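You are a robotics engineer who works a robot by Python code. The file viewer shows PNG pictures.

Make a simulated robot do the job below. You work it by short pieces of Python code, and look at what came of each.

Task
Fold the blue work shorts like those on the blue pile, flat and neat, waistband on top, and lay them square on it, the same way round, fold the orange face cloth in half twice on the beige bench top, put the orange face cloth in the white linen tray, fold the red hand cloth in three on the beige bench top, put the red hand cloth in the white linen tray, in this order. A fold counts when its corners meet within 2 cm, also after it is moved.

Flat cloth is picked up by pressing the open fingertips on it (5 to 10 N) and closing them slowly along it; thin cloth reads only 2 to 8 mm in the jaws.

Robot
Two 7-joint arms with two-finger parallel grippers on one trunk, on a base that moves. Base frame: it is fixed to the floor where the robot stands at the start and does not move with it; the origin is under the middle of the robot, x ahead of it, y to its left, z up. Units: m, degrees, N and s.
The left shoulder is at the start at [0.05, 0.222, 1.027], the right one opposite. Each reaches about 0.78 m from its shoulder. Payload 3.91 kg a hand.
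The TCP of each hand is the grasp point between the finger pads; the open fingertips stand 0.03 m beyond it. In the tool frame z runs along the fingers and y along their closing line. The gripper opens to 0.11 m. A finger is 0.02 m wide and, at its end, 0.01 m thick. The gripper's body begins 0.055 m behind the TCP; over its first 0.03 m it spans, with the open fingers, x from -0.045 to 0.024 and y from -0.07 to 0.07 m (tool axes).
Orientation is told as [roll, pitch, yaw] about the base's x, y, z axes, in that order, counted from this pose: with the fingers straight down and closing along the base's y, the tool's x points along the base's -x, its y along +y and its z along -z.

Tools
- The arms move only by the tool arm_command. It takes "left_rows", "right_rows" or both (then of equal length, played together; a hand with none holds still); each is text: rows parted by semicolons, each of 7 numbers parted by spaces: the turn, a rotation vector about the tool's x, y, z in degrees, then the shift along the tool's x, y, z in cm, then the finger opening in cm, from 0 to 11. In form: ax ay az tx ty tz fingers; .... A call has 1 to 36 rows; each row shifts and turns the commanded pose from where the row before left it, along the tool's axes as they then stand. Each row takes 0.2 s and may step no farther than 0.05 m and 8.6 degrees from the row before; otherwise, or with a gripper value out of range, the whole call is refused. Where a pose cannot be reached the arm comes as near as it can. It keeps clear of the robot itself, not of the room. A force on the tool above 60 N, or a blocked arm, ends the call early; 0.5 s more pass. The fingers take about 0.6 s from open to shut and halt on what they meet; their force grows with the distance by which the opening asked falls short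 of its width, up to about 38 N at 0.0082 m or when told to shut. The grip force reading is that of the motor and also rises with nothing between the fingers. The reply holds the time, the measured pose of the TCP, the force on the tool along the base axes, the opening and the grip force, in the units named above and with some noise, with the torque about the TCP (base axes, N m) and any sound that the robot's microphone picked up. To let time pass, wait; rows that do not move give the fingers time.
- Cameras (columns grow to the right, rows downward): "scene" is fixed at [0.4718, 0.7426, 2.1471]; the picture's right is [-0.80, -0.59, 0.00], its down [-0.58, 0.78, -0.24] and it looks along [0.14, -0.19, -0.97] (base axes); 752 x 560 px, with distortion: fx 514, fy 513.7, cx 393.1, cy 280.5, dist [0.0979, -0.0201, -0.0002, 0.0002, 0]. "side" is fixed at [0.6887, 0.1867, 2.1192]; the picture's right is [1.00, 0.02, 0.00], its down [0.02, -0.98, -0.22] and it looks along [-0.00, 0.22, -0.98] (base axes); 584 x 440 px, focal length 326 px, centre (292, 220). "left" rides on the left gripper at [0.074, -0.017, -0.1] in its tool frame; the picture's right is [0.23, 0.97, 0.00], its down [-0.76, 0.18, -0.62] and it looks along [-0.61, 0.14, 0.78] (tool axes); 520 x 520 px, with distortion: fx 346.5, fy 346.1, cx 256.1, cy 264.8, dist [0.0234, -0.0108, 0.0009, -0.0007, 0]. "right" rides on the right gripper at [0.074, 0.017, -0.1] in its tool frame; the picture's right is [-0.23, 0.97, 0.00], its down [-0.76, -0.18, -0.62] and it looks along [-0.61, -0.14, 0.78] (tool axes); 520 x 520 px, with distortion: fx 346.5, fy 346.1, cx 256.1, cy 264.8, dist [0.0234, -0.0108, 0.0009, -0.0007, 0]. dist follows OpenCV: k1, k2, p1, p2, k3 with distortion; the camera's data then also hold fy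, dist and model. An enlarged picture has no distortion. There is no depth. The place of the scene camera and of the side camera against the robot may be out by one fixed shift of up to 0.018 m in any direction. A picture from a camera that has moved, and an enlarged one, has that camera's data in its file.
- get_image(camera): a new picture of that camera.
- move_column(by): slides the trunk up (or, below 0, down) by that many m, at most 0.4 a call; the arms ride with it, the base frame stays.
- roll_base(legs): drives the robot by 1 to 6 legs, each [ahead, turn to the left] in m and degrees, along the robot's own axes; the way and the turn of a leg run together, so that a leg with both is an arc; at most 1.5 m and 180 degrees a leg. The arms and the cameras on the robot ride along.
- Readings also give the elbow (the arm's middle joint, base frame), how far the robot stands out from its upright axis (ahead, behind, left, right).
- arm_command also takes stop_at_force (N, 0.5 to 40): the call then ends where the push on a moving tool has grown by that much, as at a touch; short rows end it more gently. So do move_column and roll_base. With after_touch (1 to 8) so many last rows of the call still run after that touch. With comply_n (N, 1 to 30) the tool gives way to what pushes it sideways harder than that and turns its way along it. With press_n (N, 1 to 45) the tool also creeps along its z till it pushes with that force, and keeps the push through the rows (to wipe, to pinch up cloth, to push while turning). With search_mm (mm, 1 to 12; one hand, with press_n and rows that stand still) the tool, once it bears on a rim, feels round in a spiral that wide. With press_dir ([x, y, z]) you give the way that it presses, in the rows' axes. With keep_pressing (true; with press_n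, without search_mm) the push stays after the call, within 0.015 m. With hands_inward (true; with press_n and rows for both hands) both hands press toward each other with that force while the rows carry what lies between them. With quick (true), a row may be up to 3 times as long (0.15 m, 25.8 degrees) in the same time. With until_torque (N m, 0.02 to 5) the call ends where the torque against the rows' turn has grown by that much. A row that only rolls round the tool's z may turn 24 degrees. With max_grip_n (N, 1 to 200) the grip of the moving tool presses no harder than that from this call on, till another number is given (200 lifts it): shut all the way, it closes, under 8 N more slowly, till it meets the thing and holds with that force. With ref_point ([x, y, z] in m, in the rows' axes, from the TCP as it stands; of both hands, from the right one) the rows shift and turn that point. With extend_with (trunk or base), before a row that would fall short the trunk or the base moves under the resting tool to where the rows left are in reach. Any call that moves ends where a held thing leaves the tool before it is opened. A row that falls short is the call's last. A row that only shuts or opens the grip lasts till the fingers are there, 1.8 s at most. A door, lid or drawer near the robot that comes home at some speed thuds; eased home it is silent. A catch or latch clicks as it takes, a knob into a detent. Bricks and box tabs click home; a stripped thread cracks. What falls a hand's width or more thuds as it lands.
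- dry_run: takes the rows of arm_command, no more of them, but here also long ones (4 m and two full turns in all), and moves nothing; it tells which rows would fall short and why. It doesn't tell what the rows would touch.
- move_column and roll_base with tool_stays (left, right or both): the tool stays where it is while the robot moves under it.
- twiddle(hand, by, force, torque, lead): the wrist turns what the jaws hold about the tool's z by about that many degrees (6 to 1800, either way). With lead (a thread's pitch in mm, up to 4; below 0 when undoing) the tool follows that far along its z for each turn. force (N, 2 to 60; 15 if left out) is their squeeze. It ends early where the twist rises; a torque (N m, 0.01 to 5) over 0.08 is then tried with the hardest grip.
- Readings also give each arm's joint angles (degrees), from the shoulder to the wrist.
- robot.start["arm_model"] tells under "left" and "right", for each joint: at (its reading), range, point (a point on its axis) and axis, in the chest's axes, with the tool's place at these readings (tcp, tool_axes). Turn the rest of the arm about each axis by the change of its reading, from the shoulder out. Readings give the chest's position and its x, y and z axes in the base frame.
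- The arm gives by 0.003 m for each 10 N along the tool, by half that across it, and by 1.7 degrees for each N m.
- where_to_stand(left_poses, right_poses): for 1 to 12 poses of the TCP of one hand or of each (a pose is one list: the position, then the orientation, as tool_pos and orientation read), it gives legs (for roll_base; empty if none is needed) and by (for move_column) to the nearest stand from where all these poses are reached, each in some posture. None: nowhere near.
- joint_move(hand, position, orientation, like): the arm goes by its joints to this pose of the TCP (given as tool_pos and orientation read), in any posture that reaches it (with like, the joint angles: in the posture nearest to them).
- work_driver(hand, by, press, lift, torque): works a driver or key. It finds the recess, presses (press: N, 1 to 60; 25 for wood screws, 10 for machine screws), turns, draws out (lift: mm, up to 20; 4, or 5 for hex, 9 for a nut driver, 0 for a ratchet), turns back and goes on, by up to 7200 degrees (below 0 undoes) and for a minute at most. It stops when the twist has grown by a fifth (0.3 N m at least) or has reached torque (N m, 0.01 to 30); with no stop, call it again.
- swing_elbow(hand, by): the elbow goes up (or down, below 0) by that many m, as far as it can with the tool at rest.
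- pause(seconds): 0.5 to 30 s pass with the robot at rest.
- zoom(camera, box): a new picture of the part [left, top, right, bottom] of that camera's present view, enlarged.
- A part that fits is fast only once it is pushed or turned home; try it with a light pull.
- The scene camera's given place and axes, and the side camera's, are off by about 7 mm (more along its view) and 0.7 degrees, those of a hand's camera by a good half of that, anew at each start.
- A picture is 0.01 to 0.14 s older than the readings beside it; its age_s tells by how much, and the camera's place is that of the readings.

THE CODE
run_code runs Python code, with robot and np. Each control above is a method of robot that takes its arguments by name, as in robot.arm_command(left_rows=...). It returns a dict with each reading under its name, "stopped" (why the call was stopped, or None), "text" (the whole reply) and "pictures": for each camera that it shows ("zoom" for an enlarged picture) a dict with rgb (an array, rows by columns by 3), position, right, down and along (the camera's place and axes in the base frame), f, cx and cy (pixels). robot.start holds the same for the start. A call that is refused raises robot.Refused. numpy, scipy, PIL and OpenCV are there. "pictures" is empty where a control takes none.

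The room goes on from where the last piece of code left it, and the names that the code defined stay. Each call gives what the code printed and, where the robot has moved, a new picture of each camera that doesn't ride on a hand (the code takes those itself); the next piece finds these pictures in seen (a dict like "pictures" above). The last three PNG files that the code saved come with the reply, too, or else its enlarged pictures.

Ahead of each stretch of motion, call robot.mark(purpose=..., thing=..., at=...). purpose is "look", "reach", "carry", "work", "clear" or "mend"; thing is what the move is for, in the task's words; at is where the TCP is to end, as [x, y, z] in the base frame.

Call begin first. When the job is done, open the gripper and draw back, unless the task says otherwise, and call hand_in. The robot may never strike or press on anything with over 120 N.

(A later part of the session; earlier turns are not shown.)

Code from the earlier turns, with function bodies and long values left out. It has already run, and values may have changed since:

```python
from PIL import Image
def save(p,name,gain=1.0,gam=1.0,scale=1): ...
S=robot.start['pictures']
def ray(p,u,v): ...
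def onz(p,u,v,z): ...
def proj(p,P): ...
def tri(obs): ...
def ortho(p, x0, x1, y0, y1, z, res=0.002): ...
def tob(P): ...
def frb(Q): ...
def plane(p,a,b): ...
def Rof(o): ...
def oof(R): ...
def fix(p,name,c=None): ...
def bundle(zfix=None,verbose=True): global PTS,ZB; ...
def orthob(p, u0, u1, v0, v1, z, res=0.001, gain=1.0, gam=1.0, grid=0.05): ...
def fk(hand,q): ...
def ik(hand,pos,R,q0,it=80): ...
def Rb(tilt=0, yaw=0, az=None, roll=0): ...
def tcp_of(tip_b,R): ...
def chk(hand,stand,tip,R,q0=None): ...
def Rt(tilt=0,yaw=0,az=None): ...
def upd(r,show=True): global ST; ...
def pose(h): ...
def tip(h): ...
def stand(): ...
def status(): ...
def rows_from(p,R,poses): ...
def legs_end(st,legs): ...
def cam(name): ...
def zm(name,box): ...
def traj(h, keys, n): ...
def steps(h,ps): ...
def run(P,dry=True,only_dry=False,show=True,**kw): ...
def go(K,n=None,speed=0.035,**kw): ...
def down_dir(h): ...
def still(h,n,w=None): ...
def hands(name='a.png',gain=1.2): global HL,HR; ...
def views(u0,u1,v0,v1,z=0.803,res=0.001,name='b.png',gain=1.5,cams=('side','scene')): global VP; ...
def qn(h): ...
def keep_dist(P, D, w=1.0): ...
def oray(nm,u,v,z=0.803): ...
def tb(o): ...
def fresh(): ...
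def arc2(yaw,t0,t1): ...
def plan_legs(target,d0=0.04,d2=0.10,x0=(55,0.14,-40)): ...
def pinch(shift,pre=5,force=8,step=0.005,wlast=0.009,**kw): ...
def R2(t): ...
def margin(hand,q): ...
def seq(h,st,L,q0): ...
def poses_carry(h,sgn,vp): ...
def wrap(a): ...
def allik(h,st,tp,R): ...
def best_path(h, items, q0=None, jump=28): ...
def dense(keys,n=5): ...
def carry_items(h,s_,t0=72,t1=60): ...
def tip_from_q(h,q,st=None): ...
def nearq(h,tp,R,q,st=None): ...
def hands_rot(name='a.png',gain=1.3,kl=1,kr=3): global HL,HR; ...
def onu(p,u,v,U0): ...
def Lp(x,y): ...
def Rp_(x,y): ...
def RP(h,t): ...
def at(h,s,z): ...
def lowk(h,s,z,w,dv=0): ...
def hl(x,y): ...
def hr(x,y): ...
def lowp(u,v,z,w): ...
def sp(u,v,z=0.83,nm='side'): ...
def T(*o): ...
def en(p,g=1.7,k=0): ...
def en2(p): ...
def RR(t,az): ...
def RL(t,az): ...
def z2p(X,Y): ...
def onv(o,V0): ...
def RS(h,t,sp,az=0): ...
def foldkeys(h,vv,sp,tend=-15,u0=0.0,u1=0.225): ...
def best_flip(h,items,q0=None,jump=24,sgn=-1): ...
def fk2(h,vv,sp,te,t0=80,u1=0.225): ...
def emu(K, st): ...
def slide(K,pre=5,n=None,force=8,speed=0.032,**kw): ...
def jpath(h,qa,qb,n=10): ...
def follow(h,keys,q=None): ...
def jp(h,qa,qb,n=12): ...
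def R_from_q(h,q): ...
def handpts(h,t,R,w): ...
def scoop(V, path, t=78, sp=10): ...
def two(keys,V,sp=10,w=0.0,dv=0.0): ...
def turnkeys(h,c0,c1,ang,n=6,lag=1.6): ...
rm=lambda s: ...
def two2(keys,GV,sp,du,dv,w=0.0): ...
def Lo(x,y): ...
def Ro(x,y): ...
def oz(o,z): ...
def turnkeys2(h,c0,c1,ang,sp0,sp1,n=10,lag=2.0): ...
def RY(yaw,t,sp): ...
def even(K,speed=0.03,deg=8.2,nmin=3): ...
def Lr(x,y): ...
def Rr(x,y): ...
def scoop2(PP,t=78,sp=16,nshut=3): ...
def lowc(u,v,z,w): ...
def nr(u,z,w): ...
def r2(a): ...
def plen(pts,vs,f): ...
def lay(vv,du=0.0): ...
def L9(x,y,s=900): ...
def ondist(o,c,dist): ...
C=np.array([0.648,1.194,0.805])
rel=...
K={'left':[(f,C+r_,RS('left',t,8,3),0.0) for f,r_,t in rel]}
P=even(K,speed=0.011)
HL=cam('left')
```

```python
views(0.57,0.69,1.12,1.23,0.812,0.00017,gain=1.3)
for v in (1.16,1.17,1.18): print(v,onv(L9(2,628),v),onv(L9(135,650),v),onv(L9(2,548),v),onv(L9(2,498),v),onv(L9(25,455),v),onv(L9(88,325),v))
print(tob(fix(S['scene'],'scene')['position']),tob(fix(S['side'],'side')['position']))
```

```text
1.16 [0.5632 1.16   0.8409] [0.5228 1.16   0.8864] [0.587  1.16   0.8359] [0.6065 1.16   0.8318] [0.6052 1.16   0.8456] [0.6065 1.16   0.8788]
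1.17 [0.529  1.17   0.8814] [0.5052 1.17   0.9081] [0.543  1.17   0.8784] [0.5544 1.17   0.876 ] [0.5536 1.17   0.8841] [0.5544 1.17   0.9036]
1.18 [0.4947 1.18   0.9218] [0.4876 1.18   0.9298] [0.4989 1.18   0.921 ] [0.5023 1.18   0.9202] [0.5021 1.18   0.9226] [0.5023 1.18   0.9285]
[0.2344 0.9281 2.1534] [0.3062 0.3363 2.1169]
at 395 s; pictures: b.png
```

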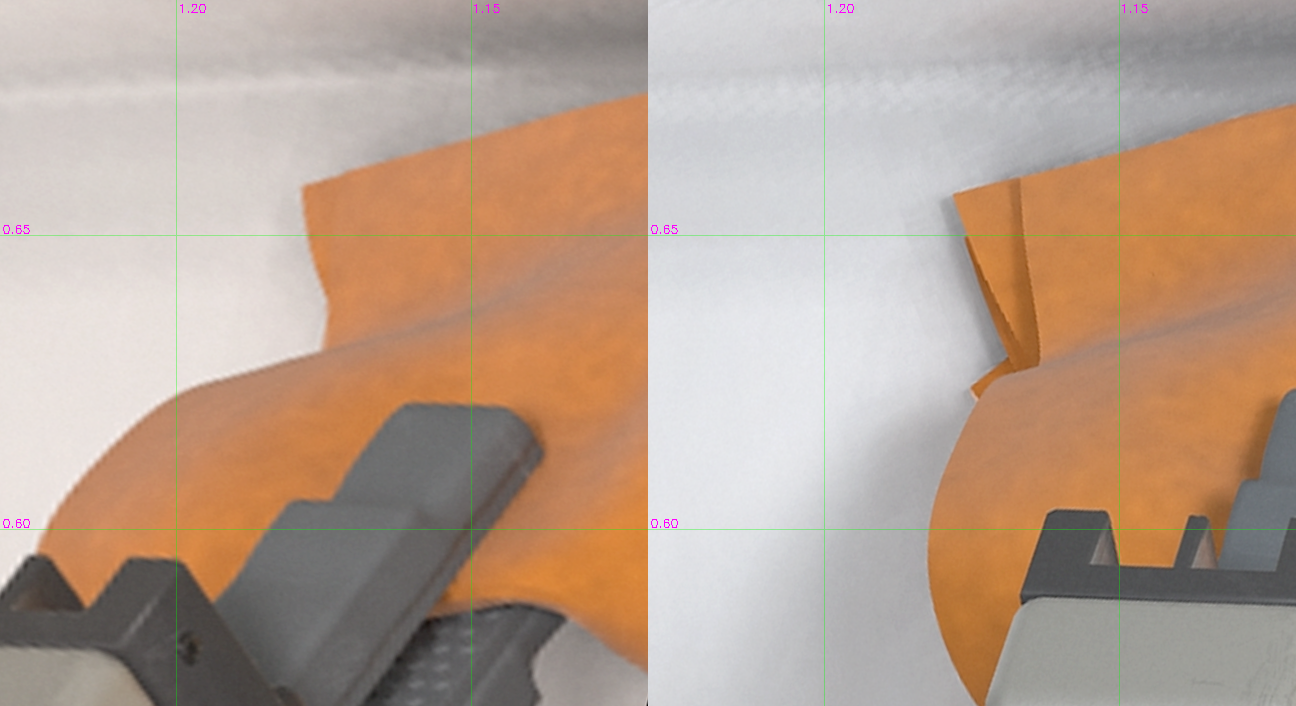

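```python
K={'left':[(1,[0.566,1.098,0.878],RS('left',52,8,3),0.0)]}
go(K,n=4)
HL=cam('left')
Image.fromarray(np.rot90(en(HL,1.2),1)).resize((900,900),Image.BICUBIC).save('a.png')
S['side']=cam('side');S['scene']=cam('scene')
views(0.53,0.70,1.01,1.21,0.812,0.00028,gain=1.3)
```

```text
t 396.2 stand [ -0.163   0.771 -13.9     1.127]
  left tip [0.5662 1.0978 0.8787] ori [51.9, -5.0, -78.1] F [3.3, 0.7, 0.7] w 0.0099 g 37.9 q [ 53  64 -57  74  58 -34 -61] el [0.12 1.2  1.05]
  right tip [0.2282 0.392  0.902 ] ori [-7.4, 0.1, 92.6] F [1.1, 0.7, 0.7] w 0.0996 g 0.1 q [  58   51  -49  103   69 -103  -50] el [-0.05  0.29  1.03]
at 397 s; pictures: scene, side, a.png, b.png
```

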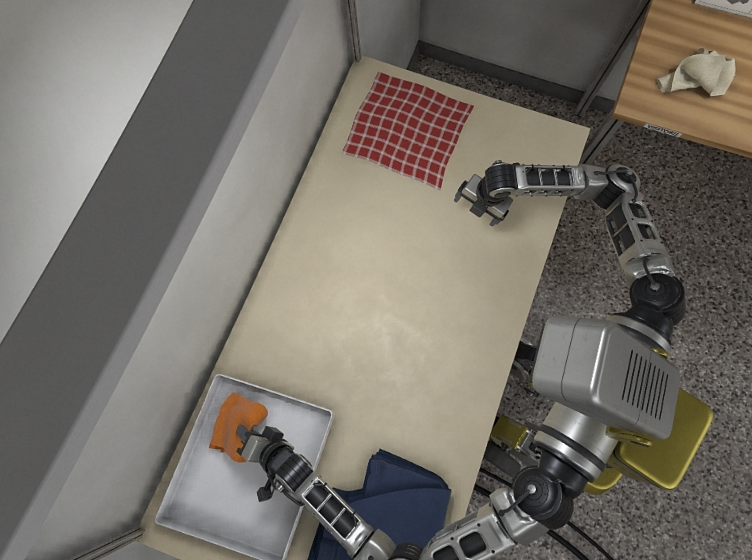

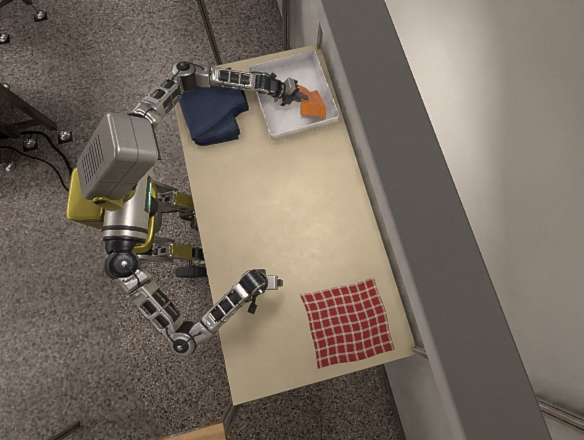

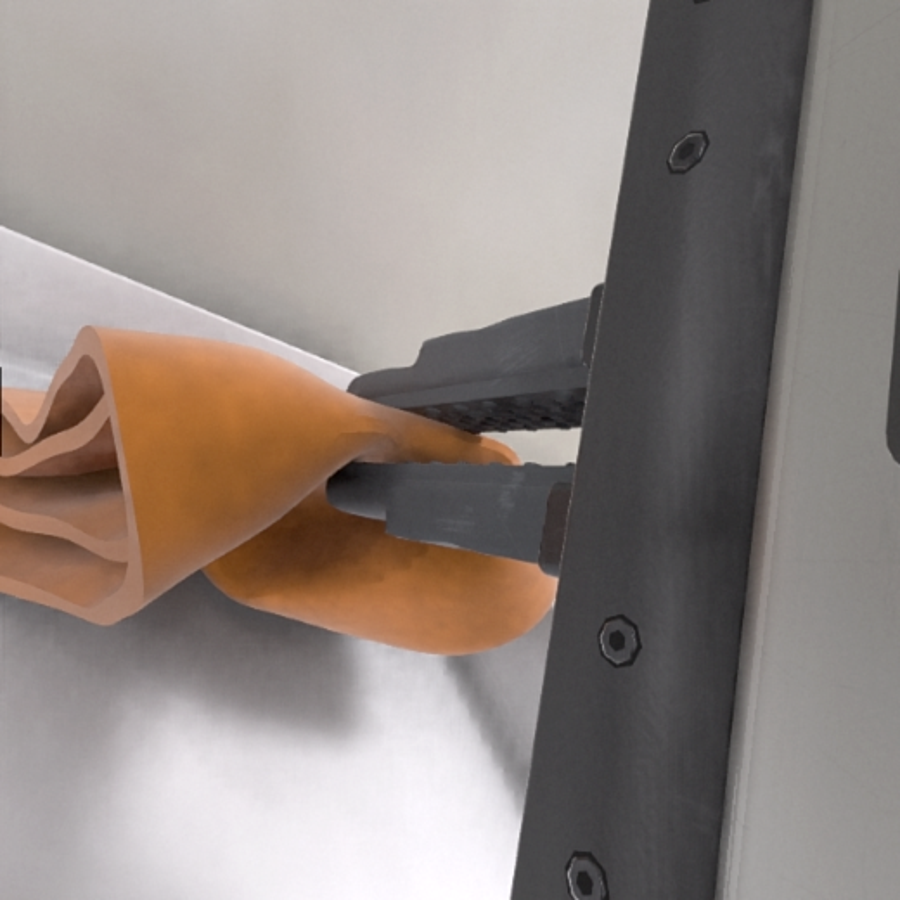

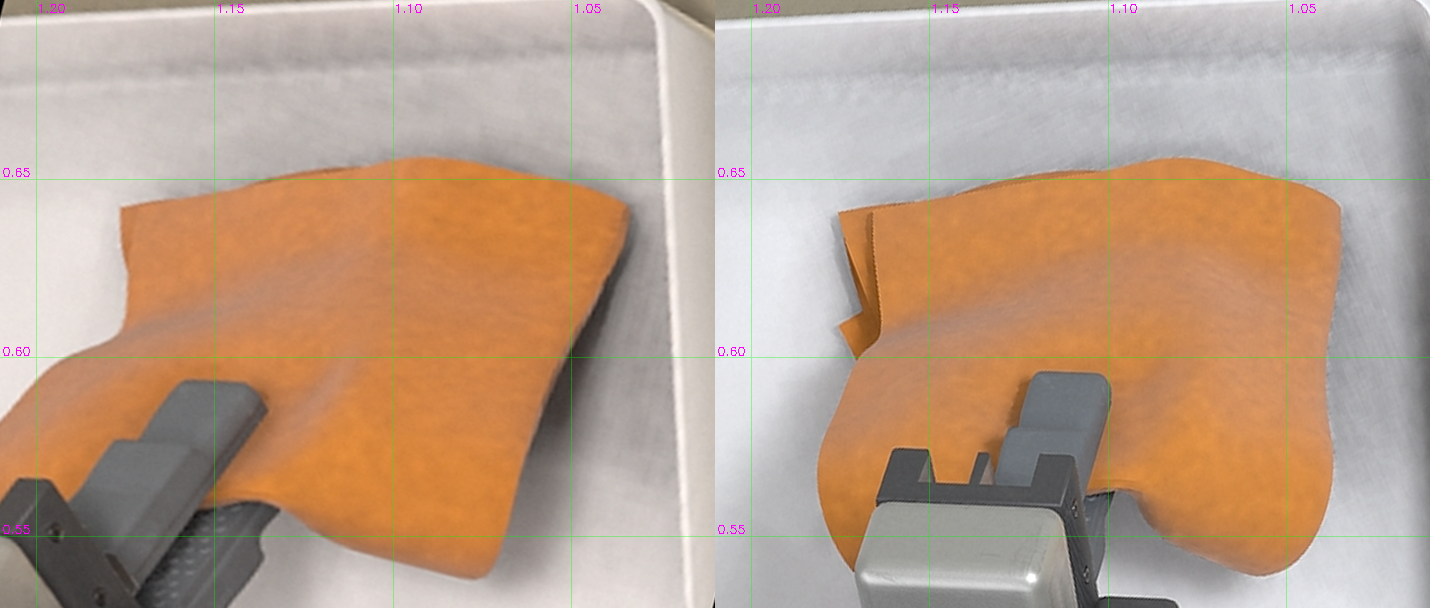

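```python
K={'left':[(1,[0.566,1.104,0.846],RS('left',52,8,3),0.0)]}
print(handpts('left',np.array(K['left'][0][1]),K['left'][0][2],0.012)[4:10].round(3).tolist())
go(K,n=5)
HL=cam('left')
Image.fromarray(np.rot90(en(HL,1.2),1)).resize((900,900),Image.BICUBIC).save('a.png')
S['side']=cam('side');S['scene']=cam('scene')
views(0.53,0.70,1.01,1.21,0.812,0.00028,gain=1.3)
```

```text
[[0.454, 1.065, 0.847], [0.43, 1.068, 0.865], [0.54, 1.07, 0.957], [0.516, 1.073, 0.975], [0.457, 1.134, 0.841], [0.434, 1.137, 0.859]]
t 397.9 stand [ -0.163   0.771 -13.9     1.127]
  left tip [0.5654 1.1042 0.8457] ori [52.4, -4.8, -77.7] F [2.0, 0.2, 1.9] w 0.0099 g 36.9 q [ 49  63 -58  71  56 -29 -60] el [0.12 1.2  1.04]
  right tip [0.2282 0.392  0.902 ] ori [-7.4, 0.1, 92.6] F [1.1, 0.8, 0.7] w 0.0996 g 0.1 q [  58   51  -49  103   69 -103  -50] el [-0.05  0.29  1.03]
at 398 s; pictures: scene, side, a.png, b.png
```

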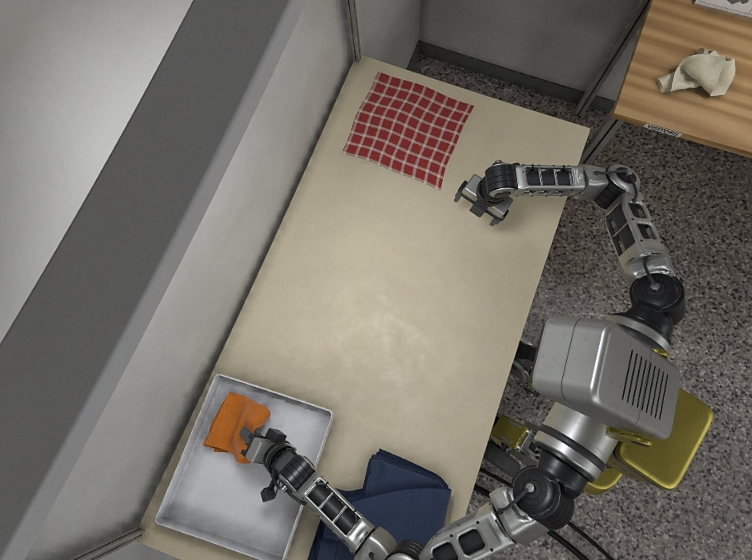

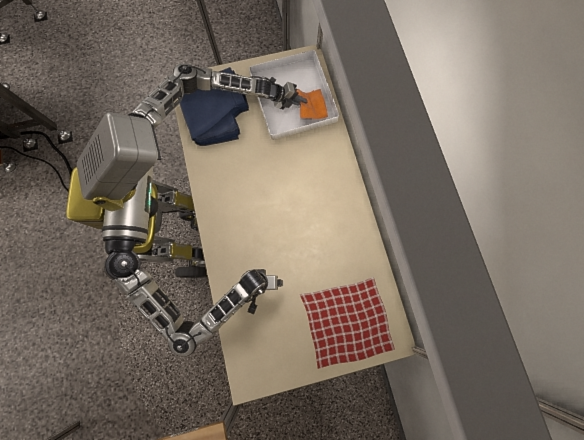

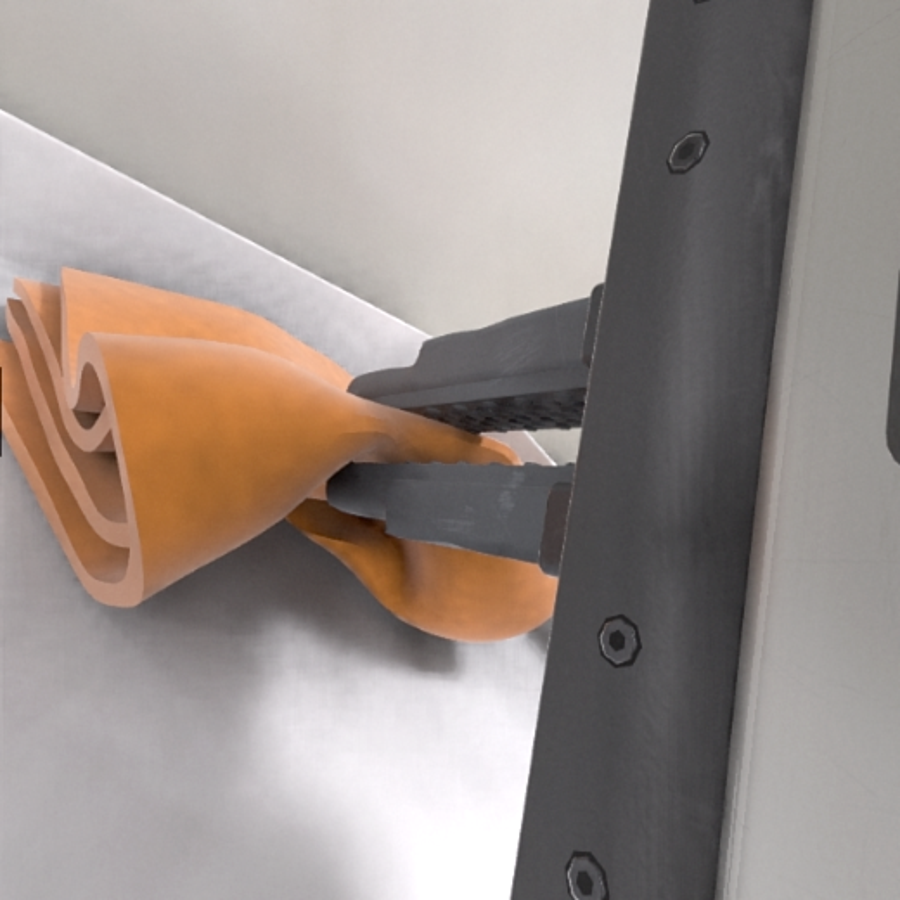

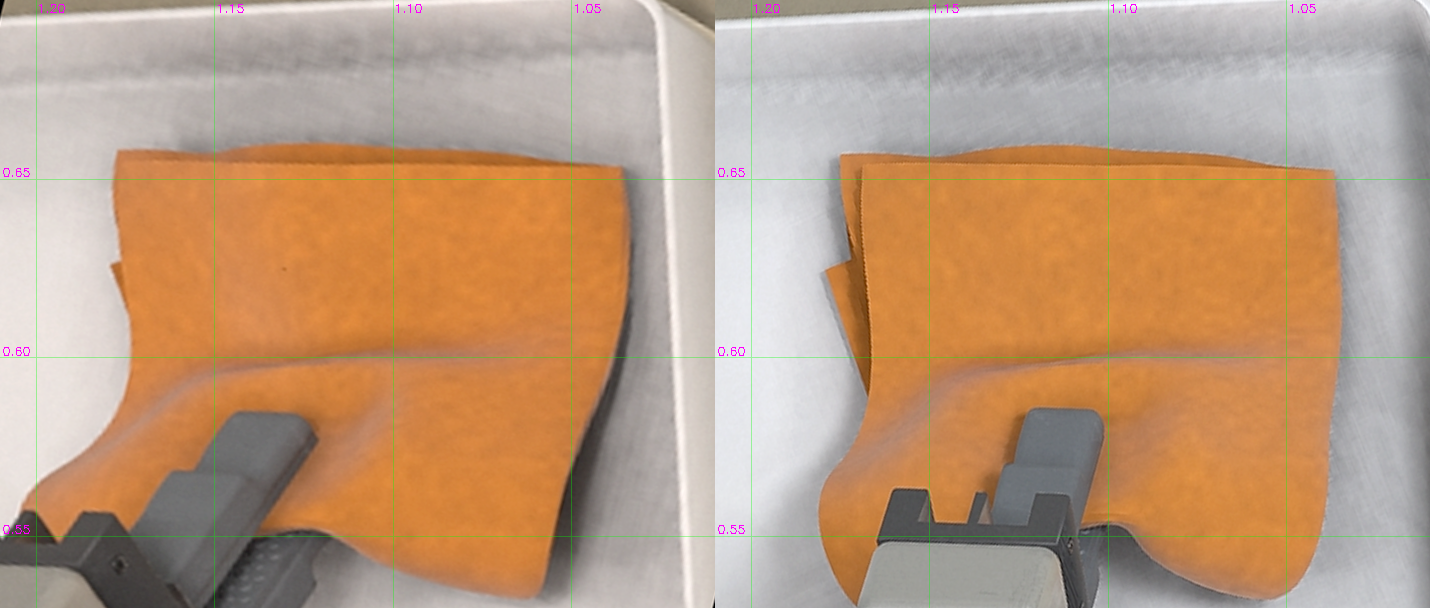

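```python
def comb(Vc,az,tm):
    s=1 if az==180 else -1
    return [((-0.03,Vc,0.94),0),((-0.022,Vc,0.84),s*8),((0.01,Vc,0.828),s*tm*0.8),((0.065,Vc,0.826),s*tm)]
for az in (0,180):
  for st in [(-0.385,0.78,0,1.22),(-0.36,0.78,0,1.22),(-0.36,0.72,0,1.22),(-0.30,0.78,0,1.22),(-0.30,0.78,0,1.30),(-0.33,0.80,-14,1.22)]:
    for Vc in (0.80,):
        out=[]
        for tm in (20,30,40,50):
            ms=[]
            for p,t in comb(Vc,az,tm):
                a=allik('left',st,np.array(p),RS('left',t,8,az))
                ms.append(-99 if a is None else a[1][a[0][:,5]<0].max())
            out.append(int(min(ms)))
        print(az,st,Vc,out)
```

```text
0 (-0.385, 0.78, 0, 1.22) 0.8 [31, 13, -99, -99]
0 (-0.36, 0.78, 0, 1.22) 0.8 [27, 27, -99, -99]
0 (-0.36, 0.72, 0, 1.22) 0.8 [21, 21, 14, -99]
0 (-0.3, 0.78, 0, 1.22) 0.8 [16, 16, 16, 16]
0 (-0.3, 0.78, 0, 1.3) 0.8 [22, 22, 13, -99]
0 (-0.33, 0.8, -14, 1.22) 0.8 [12, 12, 12, 12]
180 (-0.385, 0.78, 0, 1.22) 0.8 [6, -99, -99, -99]
180 (-0.36, 0.78, 0, 1.22) 0.8 [5, 5, -99, -99]
180 (-0.36, 0.72, 0, 1.22) 0.8 [0, 0, -99, -99]
180 (-0.3, 0.78, 0, 1.22) 0.8 [0, 0, 0, -99]
180 (-0.3, 0.78, 0, 1.3) 0.8 [9, 9, -99, -99]
180 (-0.33, 0.8, -14, 1.22) 0.8 [4, 5, 5, 5]
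at 398 s; pictures: none, as the robot has not moved
```

```python
for az,st,tm in [(0,(-0.36,0.76,0,1.22),35),(180,(-0.36,0.78,0,1.22),30),(180,(-0.35,0.86,0,1.22),30)]:
    for p,t in comb(0.80,az,tm):
        Q,m,el=allik('left',st,np.array(p),RS('left',t,8,az));k=Q[:,5]<0
        i=np.where(k,m,-999).argmax();j=np.where(~k,m,-999).argmax()
        print(az,p,t,Q[i].round(),int(m[i]),el[i].round(2),'|',Q[j].round(),int(m[j]))
```

```text
0 (-0.03, 0.8, 0.94) 0 [ 83.  31. -96. 121.  80. -77.   1.] 25 [-0.05  1.12  1.19] | [  46.   23.  -58.  121. -120.  110.  169.] 3
0 (-0.022, 0.8, 0.84) -8 [  73.   27. -102.  105.   79.  -69.  -11.] 41 [-0.05  1.1   1.13] | [  39.   23.  -61.  105. -124.   99.  157.] 14
0 (0.01, 0.8, 0.828) -28.0 [  76.   17. -108.   74.  112.  -74.  -37.] 38 [-0.03  1.05  1.14] | [  79.   16. -113.   74.  -64.   71.  142.] 30
0 (0.065, 0.8, 0.826) -35 [ 69.   4. -96.  39. 109. -93. -54.] 21 [-0.03  0.98  1.11] | [ 69.   4. -96.  39. -71.  93. 126.] 21
180 (-0.03, 0.8, 0.94) 0 [ 132.  -14. -142.  110.  135.  -38.  167.] 5 [-0.09  0.92  1.4 ] | [  96.   12. -108.  110.  -89.   80.    7.] 34
180 (-0.022, 0.8, 0.84) 8 [  49.   11.  -74.   94.   56. -108.  165.] 7 [-0.08  1.04  1.03] | [  78.   11. -108.   94.  -97.   80.   -5.] 33
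180 (0.01, 0.8, 0.828) 24.0 [  84.    0. -123.   68.  116.  -76.  148.] 23 [-0.01  0.99  1.18] | [  74.    5. -105.   68.  -81.   87.  -29.] 27
180 (0.065, 0.8, 0.826) 30 [ 70.  -9. -99.  31.  98. -98. 129.] 13 [-0.04  0.94  1.12] | [ 70.  -9. -99.  31. -82.  98. -51.] 13
180 (-0.03, 0.8, 0.94) 0 [  92.   -3. -103.   97.   91.  -85. -171.] 1 [-0.    1.05  1.22] | [ 84.  -1. -96.  97. -95.  92.   9.] 21
180 (-0.022, 0.8, 0.84) 8 [  46.   -4.  -71.   82.   48. -110.  165.] 4 [-0.08  1.04  1.02] | [  65.   -2.  -93.   82. -107.   93.   -5.] 21
180 (0.01, 0.8, 0.828) 24.0 [ 64.  -9. -91.  53.  85. -96. 152.] 13 [-0.04  1.01  1.09] | [ 64.  -9. -91.  53. -95.  96. -28.] 13
Traceback (most recent call last):
  File "code177", line 3, in <module>
    Q,m,el=allik('left',st,np.array(p),RS('left',t,8,az));k=Q[:,5]<0
    ^^^^^^
TypeError: cannot unpack non-iterable NoneType object
at 398 s; pictures: none, as the robot has not moved
```

```python
K={'left':[(0.2,[0.582,1.106,0.90],RS('left',52,8,3),0.0),(0.4,[0.585,1.095,0.965],RS('left',46,8,2),0.0),(0.62,[0.52,1.00,1.015],RS('left',34,8,-3),0.0),(1,[0.29,0.80,0.985],RS('left',6,8,-13),0.0)]}
P=even(K,speed=0.026)
robot.mark(purpose='mend',thing='orange face cloth',at=list(map(float,tcp_of(np.array([0.065,0.82,0.828]),RS('left',-30,8)))))
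run(P)
r=upd(robot.move_column(by=0.095))
r=upd(robot.roll_base(legs=[[-0.065,13.5],[-0.149,0]]))
HL=cam('left')
Image.fromarray(np.rot90(en(HL,1.2),1)).resize((900,900),Image.BICUBIC).save('a.png')
S['side']=cam('side');S['scene']=cam('scene')
t_=tip('left');views(t_[0]-0.11,t_[0]+0.11,t_[1]-0.13,t_[1]+0.13,t_[2]-0.07,0.0004,gain=1.3)
```

```text
t 403.1 stand [ -0.163   0.771 -13.9     1.127]
  left tip [0.2904 0.7992 0.9842] ori [6.1, -7.7, -88.4] F [2.8, 1.5, -1.2] w 0.0099 g 37.0 q [  82   41  -65  109   88 -101  -24] el [0.21 1.1  1.1 ]
  right tip [0.2282 0.3921 0.902 ] ori [-7.4, 0.1, 92.6] F [1.2, -0.4, -1.1] w 0.0996 g 0.1 q [  58   51  -49  103   69 -103  -50] el [-0.05  0.29  1.03]
t 405.2 stand [ -0.163   0.771 -13.9     1.222]
  left tip [0.2904 0.7998 1.0785] ori [6.1, -7.7, -88.4] F [1.8, 0.1, -0.9] w 0.0099 g 37.1 q [  82   41  -65  109   88 -101  -24] el [0.21 1.1  1.2 ]
  right tip [0.2284 0.3921 0.9962] ori [-7.4, 0.1, 92.6] F [0.5, 0.8, -1.1] w 0.0996 g 0.0 q [  58   51  -49  103   69 -103  -50] el [-0.05  0.29  1.13]
t 408.1 stand [-0.374  0.779 -0.2    1.222]
  left tip [0.06   0.9123 1.0797] ori [6.0, -7.7, -74.9] F [1.4, -0.1, -1.5] w 0.0099 g 37.0 q [  82   41  -65  109   88 -101  -24] el [-0.09  1.18  1.2 ]
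  right tip [0.0944 0.5018 0.9974] ori [-7.4, 0.1, 106.0] F [0.6, 1.4, -0.8] w 0.0996 g 0.2 q [  58   51  -49  103   69 -103  -50] el [-0.15  0.33  1.13]
at 411 s; pictures: scene, side, a.png, b.png
```

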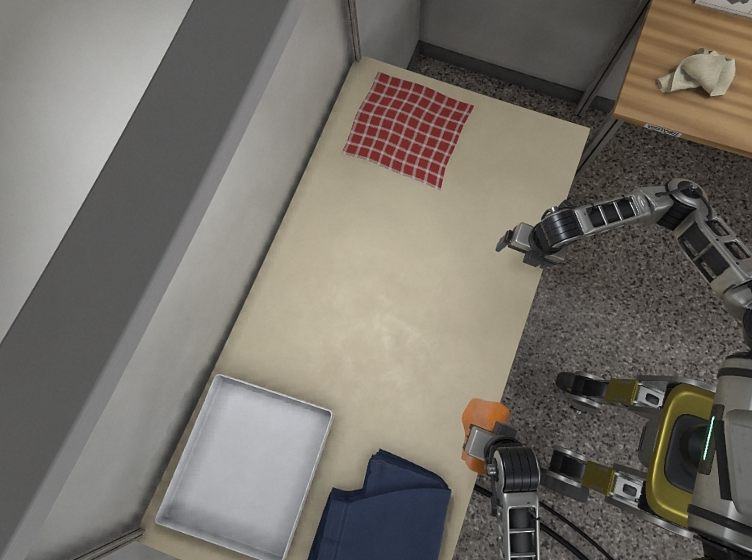

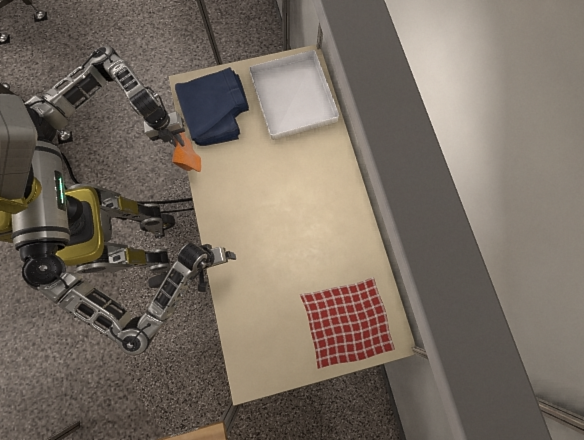

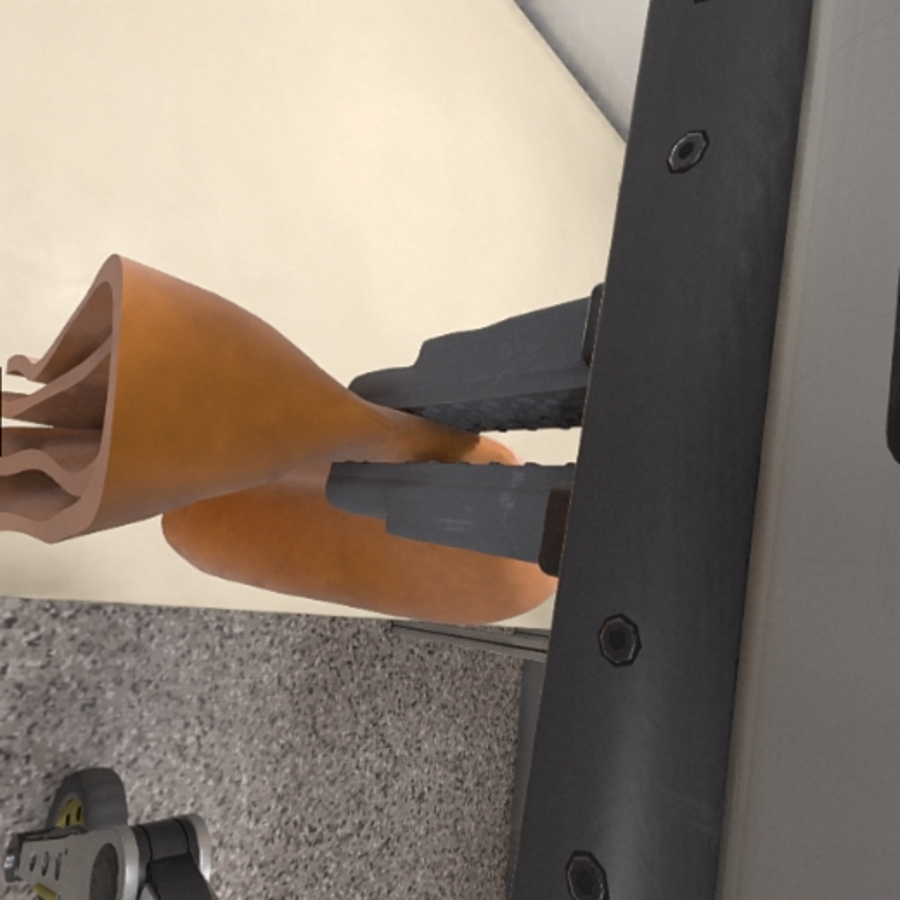

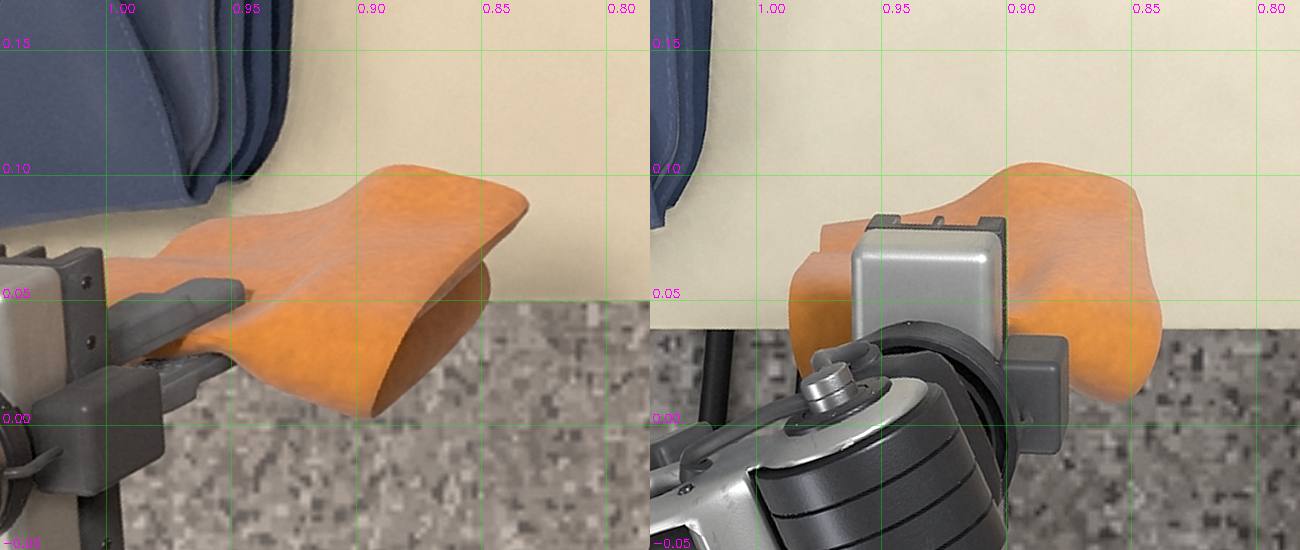

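```python
K={'left':[(0.42,[-0.047,0.835,0.955],RS('left',-6,8),0.0),(0.66,[-0.046,0.82,0.875],RS('left',-18,8),0.0),(0.85,[-0.024,0.82,0.830],RS('left',-32,8),0.0),(1,[0.012,0.82,0.827],RS('left',-38,8),0.0)]}
P=even(K,speed=0.022)
for p,R,w in P['left'][-6:]:
    a=handpts('left',tob(p+0.03*R[:,2]),R,0.012);print(a[a[:,2].argmin()].round(3),a[4:][a[4:,2].argmin()].round(3))
run(P)
HL=cam('left')
Image.fromarray(np.rot90(en(HL,1.2),1)).resize((900,900),Image.BICUBIC).save('a.png')
S['side']=cam('side');S['scene']=cam('scene')
views(-0.10,0.12,0.70,0.94,0.81,0.0004,gain=1.3)
```

```text
[-0.031  0.83   0.875] [0.044 0.856 0.938]
[-0.029  0.83   0.853] [0.051 0.856 0.909]
[-0.022  0.83   0.832] [0.064 0.856 0.882]
[-0.007  0.83   0.819] [0.083 0.856 0.859]
[0.014 0.83  0.817] [0.106 0.856 0.85 ]
[0.024 0.83  0.816] [0.117 0.856 0.848]
t 415.7 stand [-0.375  0.78  -0.2    1.222]
  left tip [0.013  0.8205 0.8265] ori [-38.3, -6.4, -69.7] F [-2.6, -1.0, -1.2] w 0.0097 g 36.7 q [ 59  10 -78  53  94 -99 -45] el [-0.07  1.03  1.07]
  right tip [0.0941 0.5019 0.9973] ori [-7.4, 0.1, 106.0] F [-0.1, 0.9, -0.5] w 0.0996 g 0.0 q [  58   51  -49  103   69 -103  -50] el [-0.15  0.33  1.13]
at 418 s; pictures: scene, side, a.png, b.png
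```

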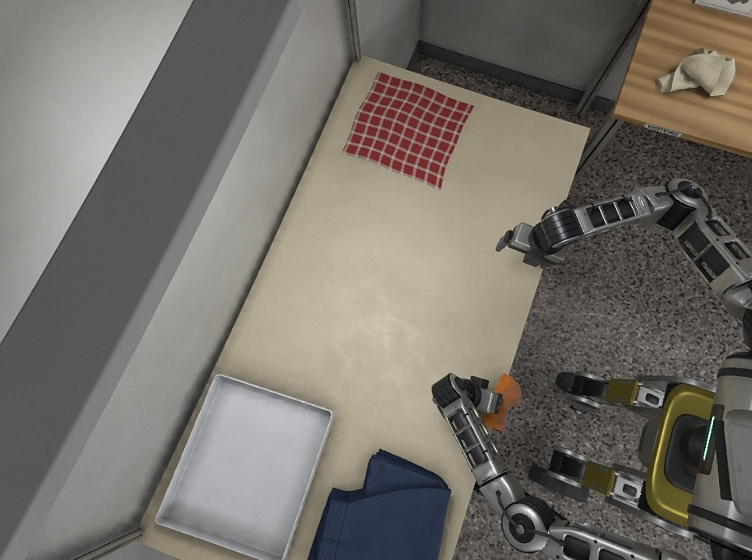

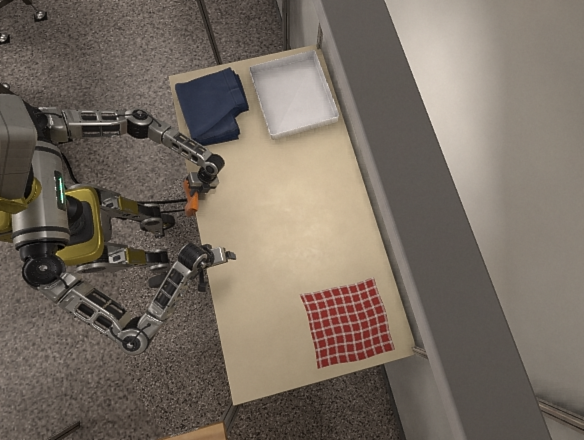

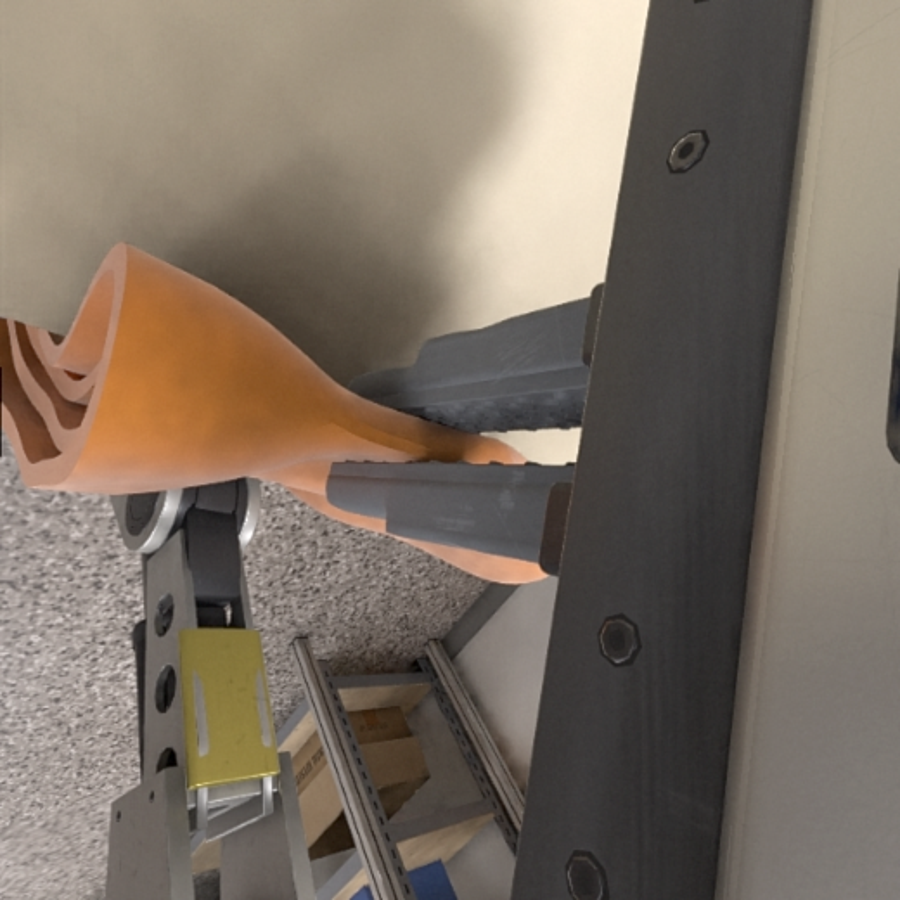

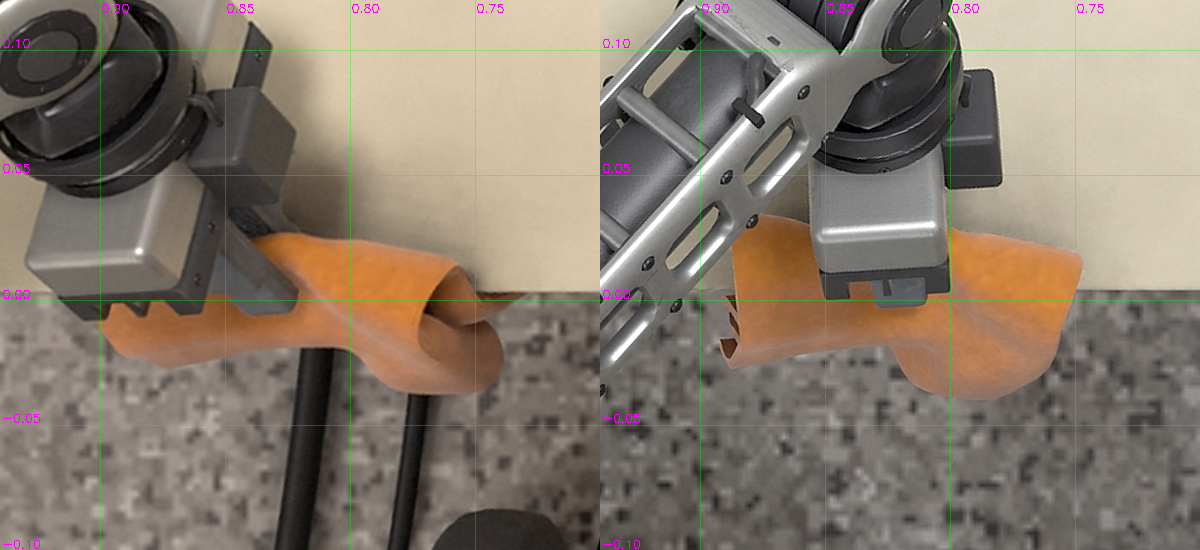

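```python
K={'left':[(0.5,[0.040,0.82,0.826],RS('left',-36,8),0.0),(1,[0.066,0.82,0.826],RS('left',-31,8),0.0)]}
P=even(K,speed=0.010)
run(P)
HL=cam('left')
Image.fromarray(np.rot90(en(HL,1.2),1)).resize((900,900),Image.BICUBIC).save('a.png')
S['side']=cam('side');S['scene']=cam('scene')
views(-0.08,0.13,0.71,0.93,0.81,0.00033,gain=1.3)
```

```text
t 419.4 stand [-0.375  0.78  -0.2    1.222]
  left tip [0.0656 0.8204 0.8269] ori [-31.2, -6.6, -70.6] F [-1.3, -0.7, -1.2] w 0.0097 g 37.0 q [ 63   4 -78  41  90 -96 -52] el [-0.05  1.    1.09]
  right tip [0.0941 0.502  0.9973] ori [-7.4, 0.1, 106.1] F [1.2, 1.3, -1.3] w 0.0996 g 0.1 q [  58   51  -49  103   69 -103  -50] el [-0.15  0.33  1.13]
at 420 s; pictures: scene, side, a.png, b.png
```

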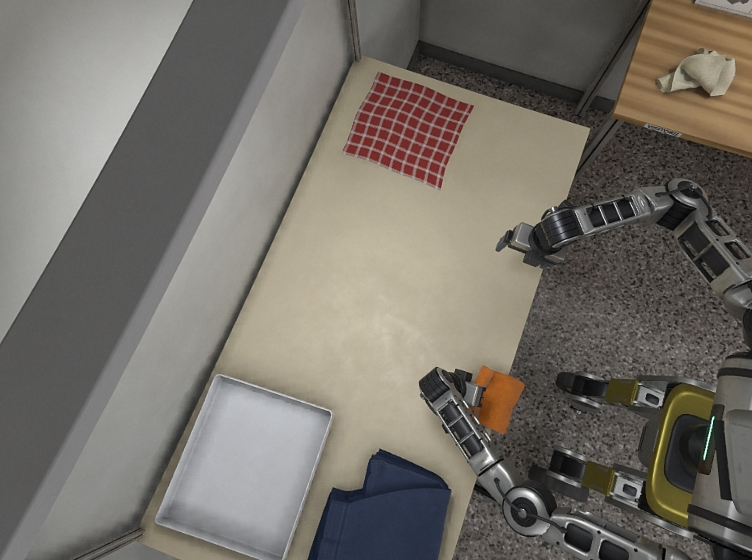

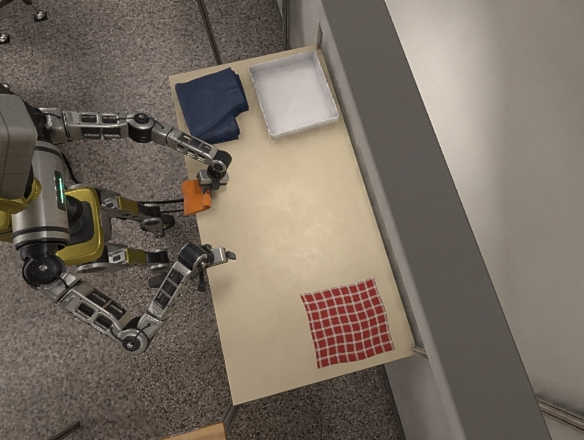

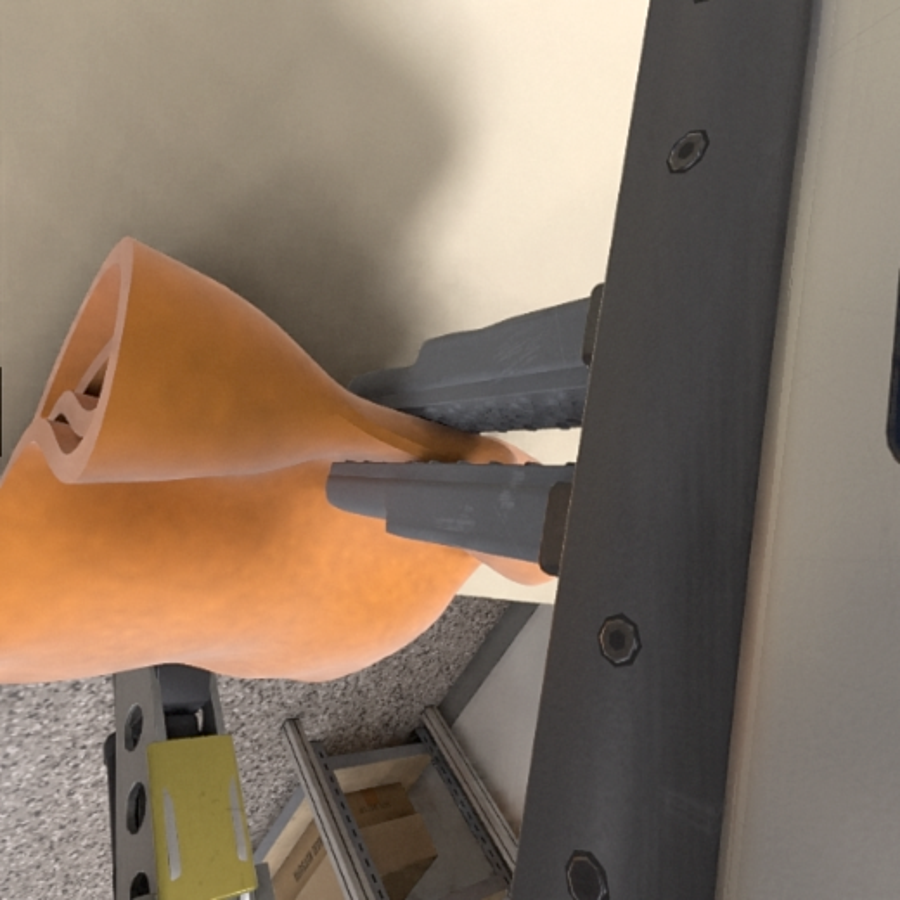

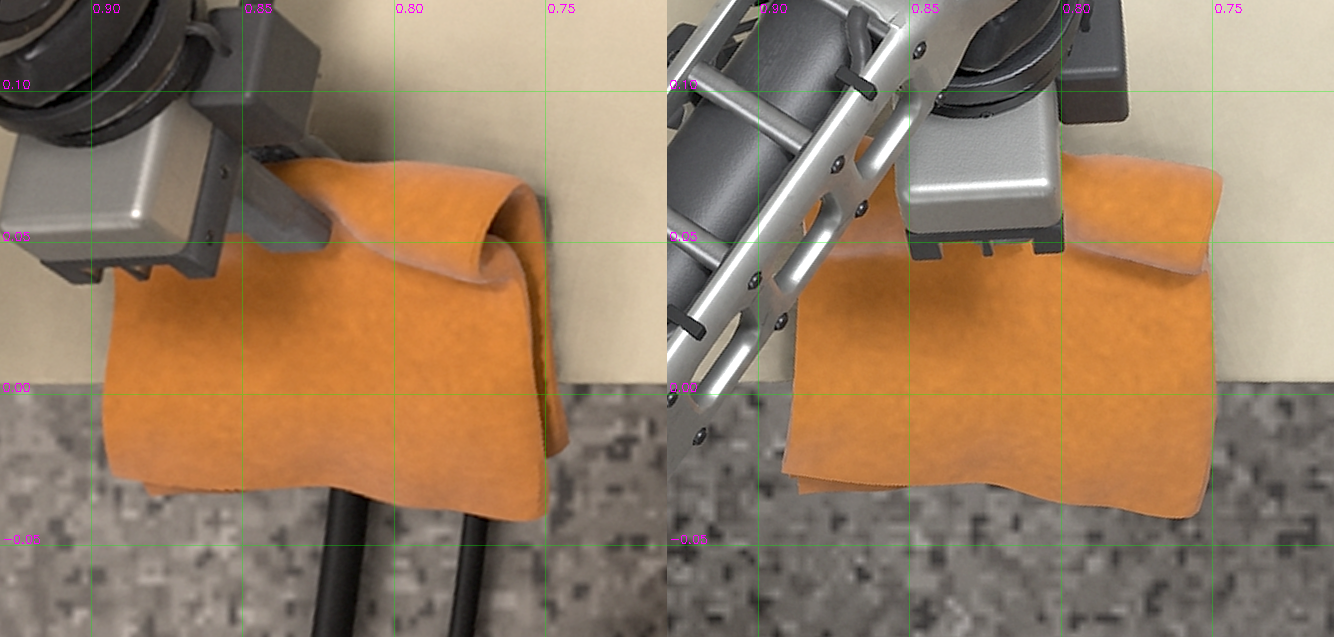

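```python
K={'right':[(0.5,[0.02,0.61,0.895],RS('right',48,12),0.09),(0.85,[-0.014,0.695,0.812],RS('right',75,16),0.085),(1,[-0.009,0.722,0.800],RS('right',78,16),0.085)]}
P=even(K,speed=0.03)
for p,R,w in P['right'][-7:]:
    a=handpts('right',tob(p+0.03*R[:,2]),R,w);print(a[a[:4,2].argmin()].round(3))
robot.mark(purpose='reach',thing='orange face cloth',at=list(map(float,tcp_of(np.array([-0.006,0.768,0.808]),RS('right',78,16)))))
run(P)
HR=cam('right')
Image.fromarray(np.rot90(en(HR,1.3),3)).resize((1000,1000),Image.BICUBIC).save('a.png')
S['side']=cam('side');S['scene']=cam('scene')
views(-0.08,0.13,0.71,0.93,0.80,0.00033,gain=1.3)
```

```text
[-0.014  0.596  0.857]
[-0.019  0.616  0.834]
[-0.024  0.635  0.811]
[-0.027  0.654  0.789]
[-0.027  0.675  0.768]
[-0.023  0.699  0.753]
[-0.017  0.712  0.748]
t 423.2 stand [-0.374  0.78  -0.2    1.222]
  left tip [0.0654 0.8202 0.8269] ori [-31.2, -6.6, -70.6] F [-1.1, -0.8, -1.1] w 0.0097 g 37.2 q [ 63   4 -78  40  90 -96 -52] el [-0.05  1.    1.09]
  right tip [-0.0083  0.7218  0.7996] ori [-78.4, -3.3, 121.2] F [1.9, -1.0, 2.4] w 0.0846 g 0.1 q [ -3  30 -64 100 -82 -46  18] el [-0.33  0.42  0.96]
at 425 s; pictures: scene, side, a.png, b.png
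```

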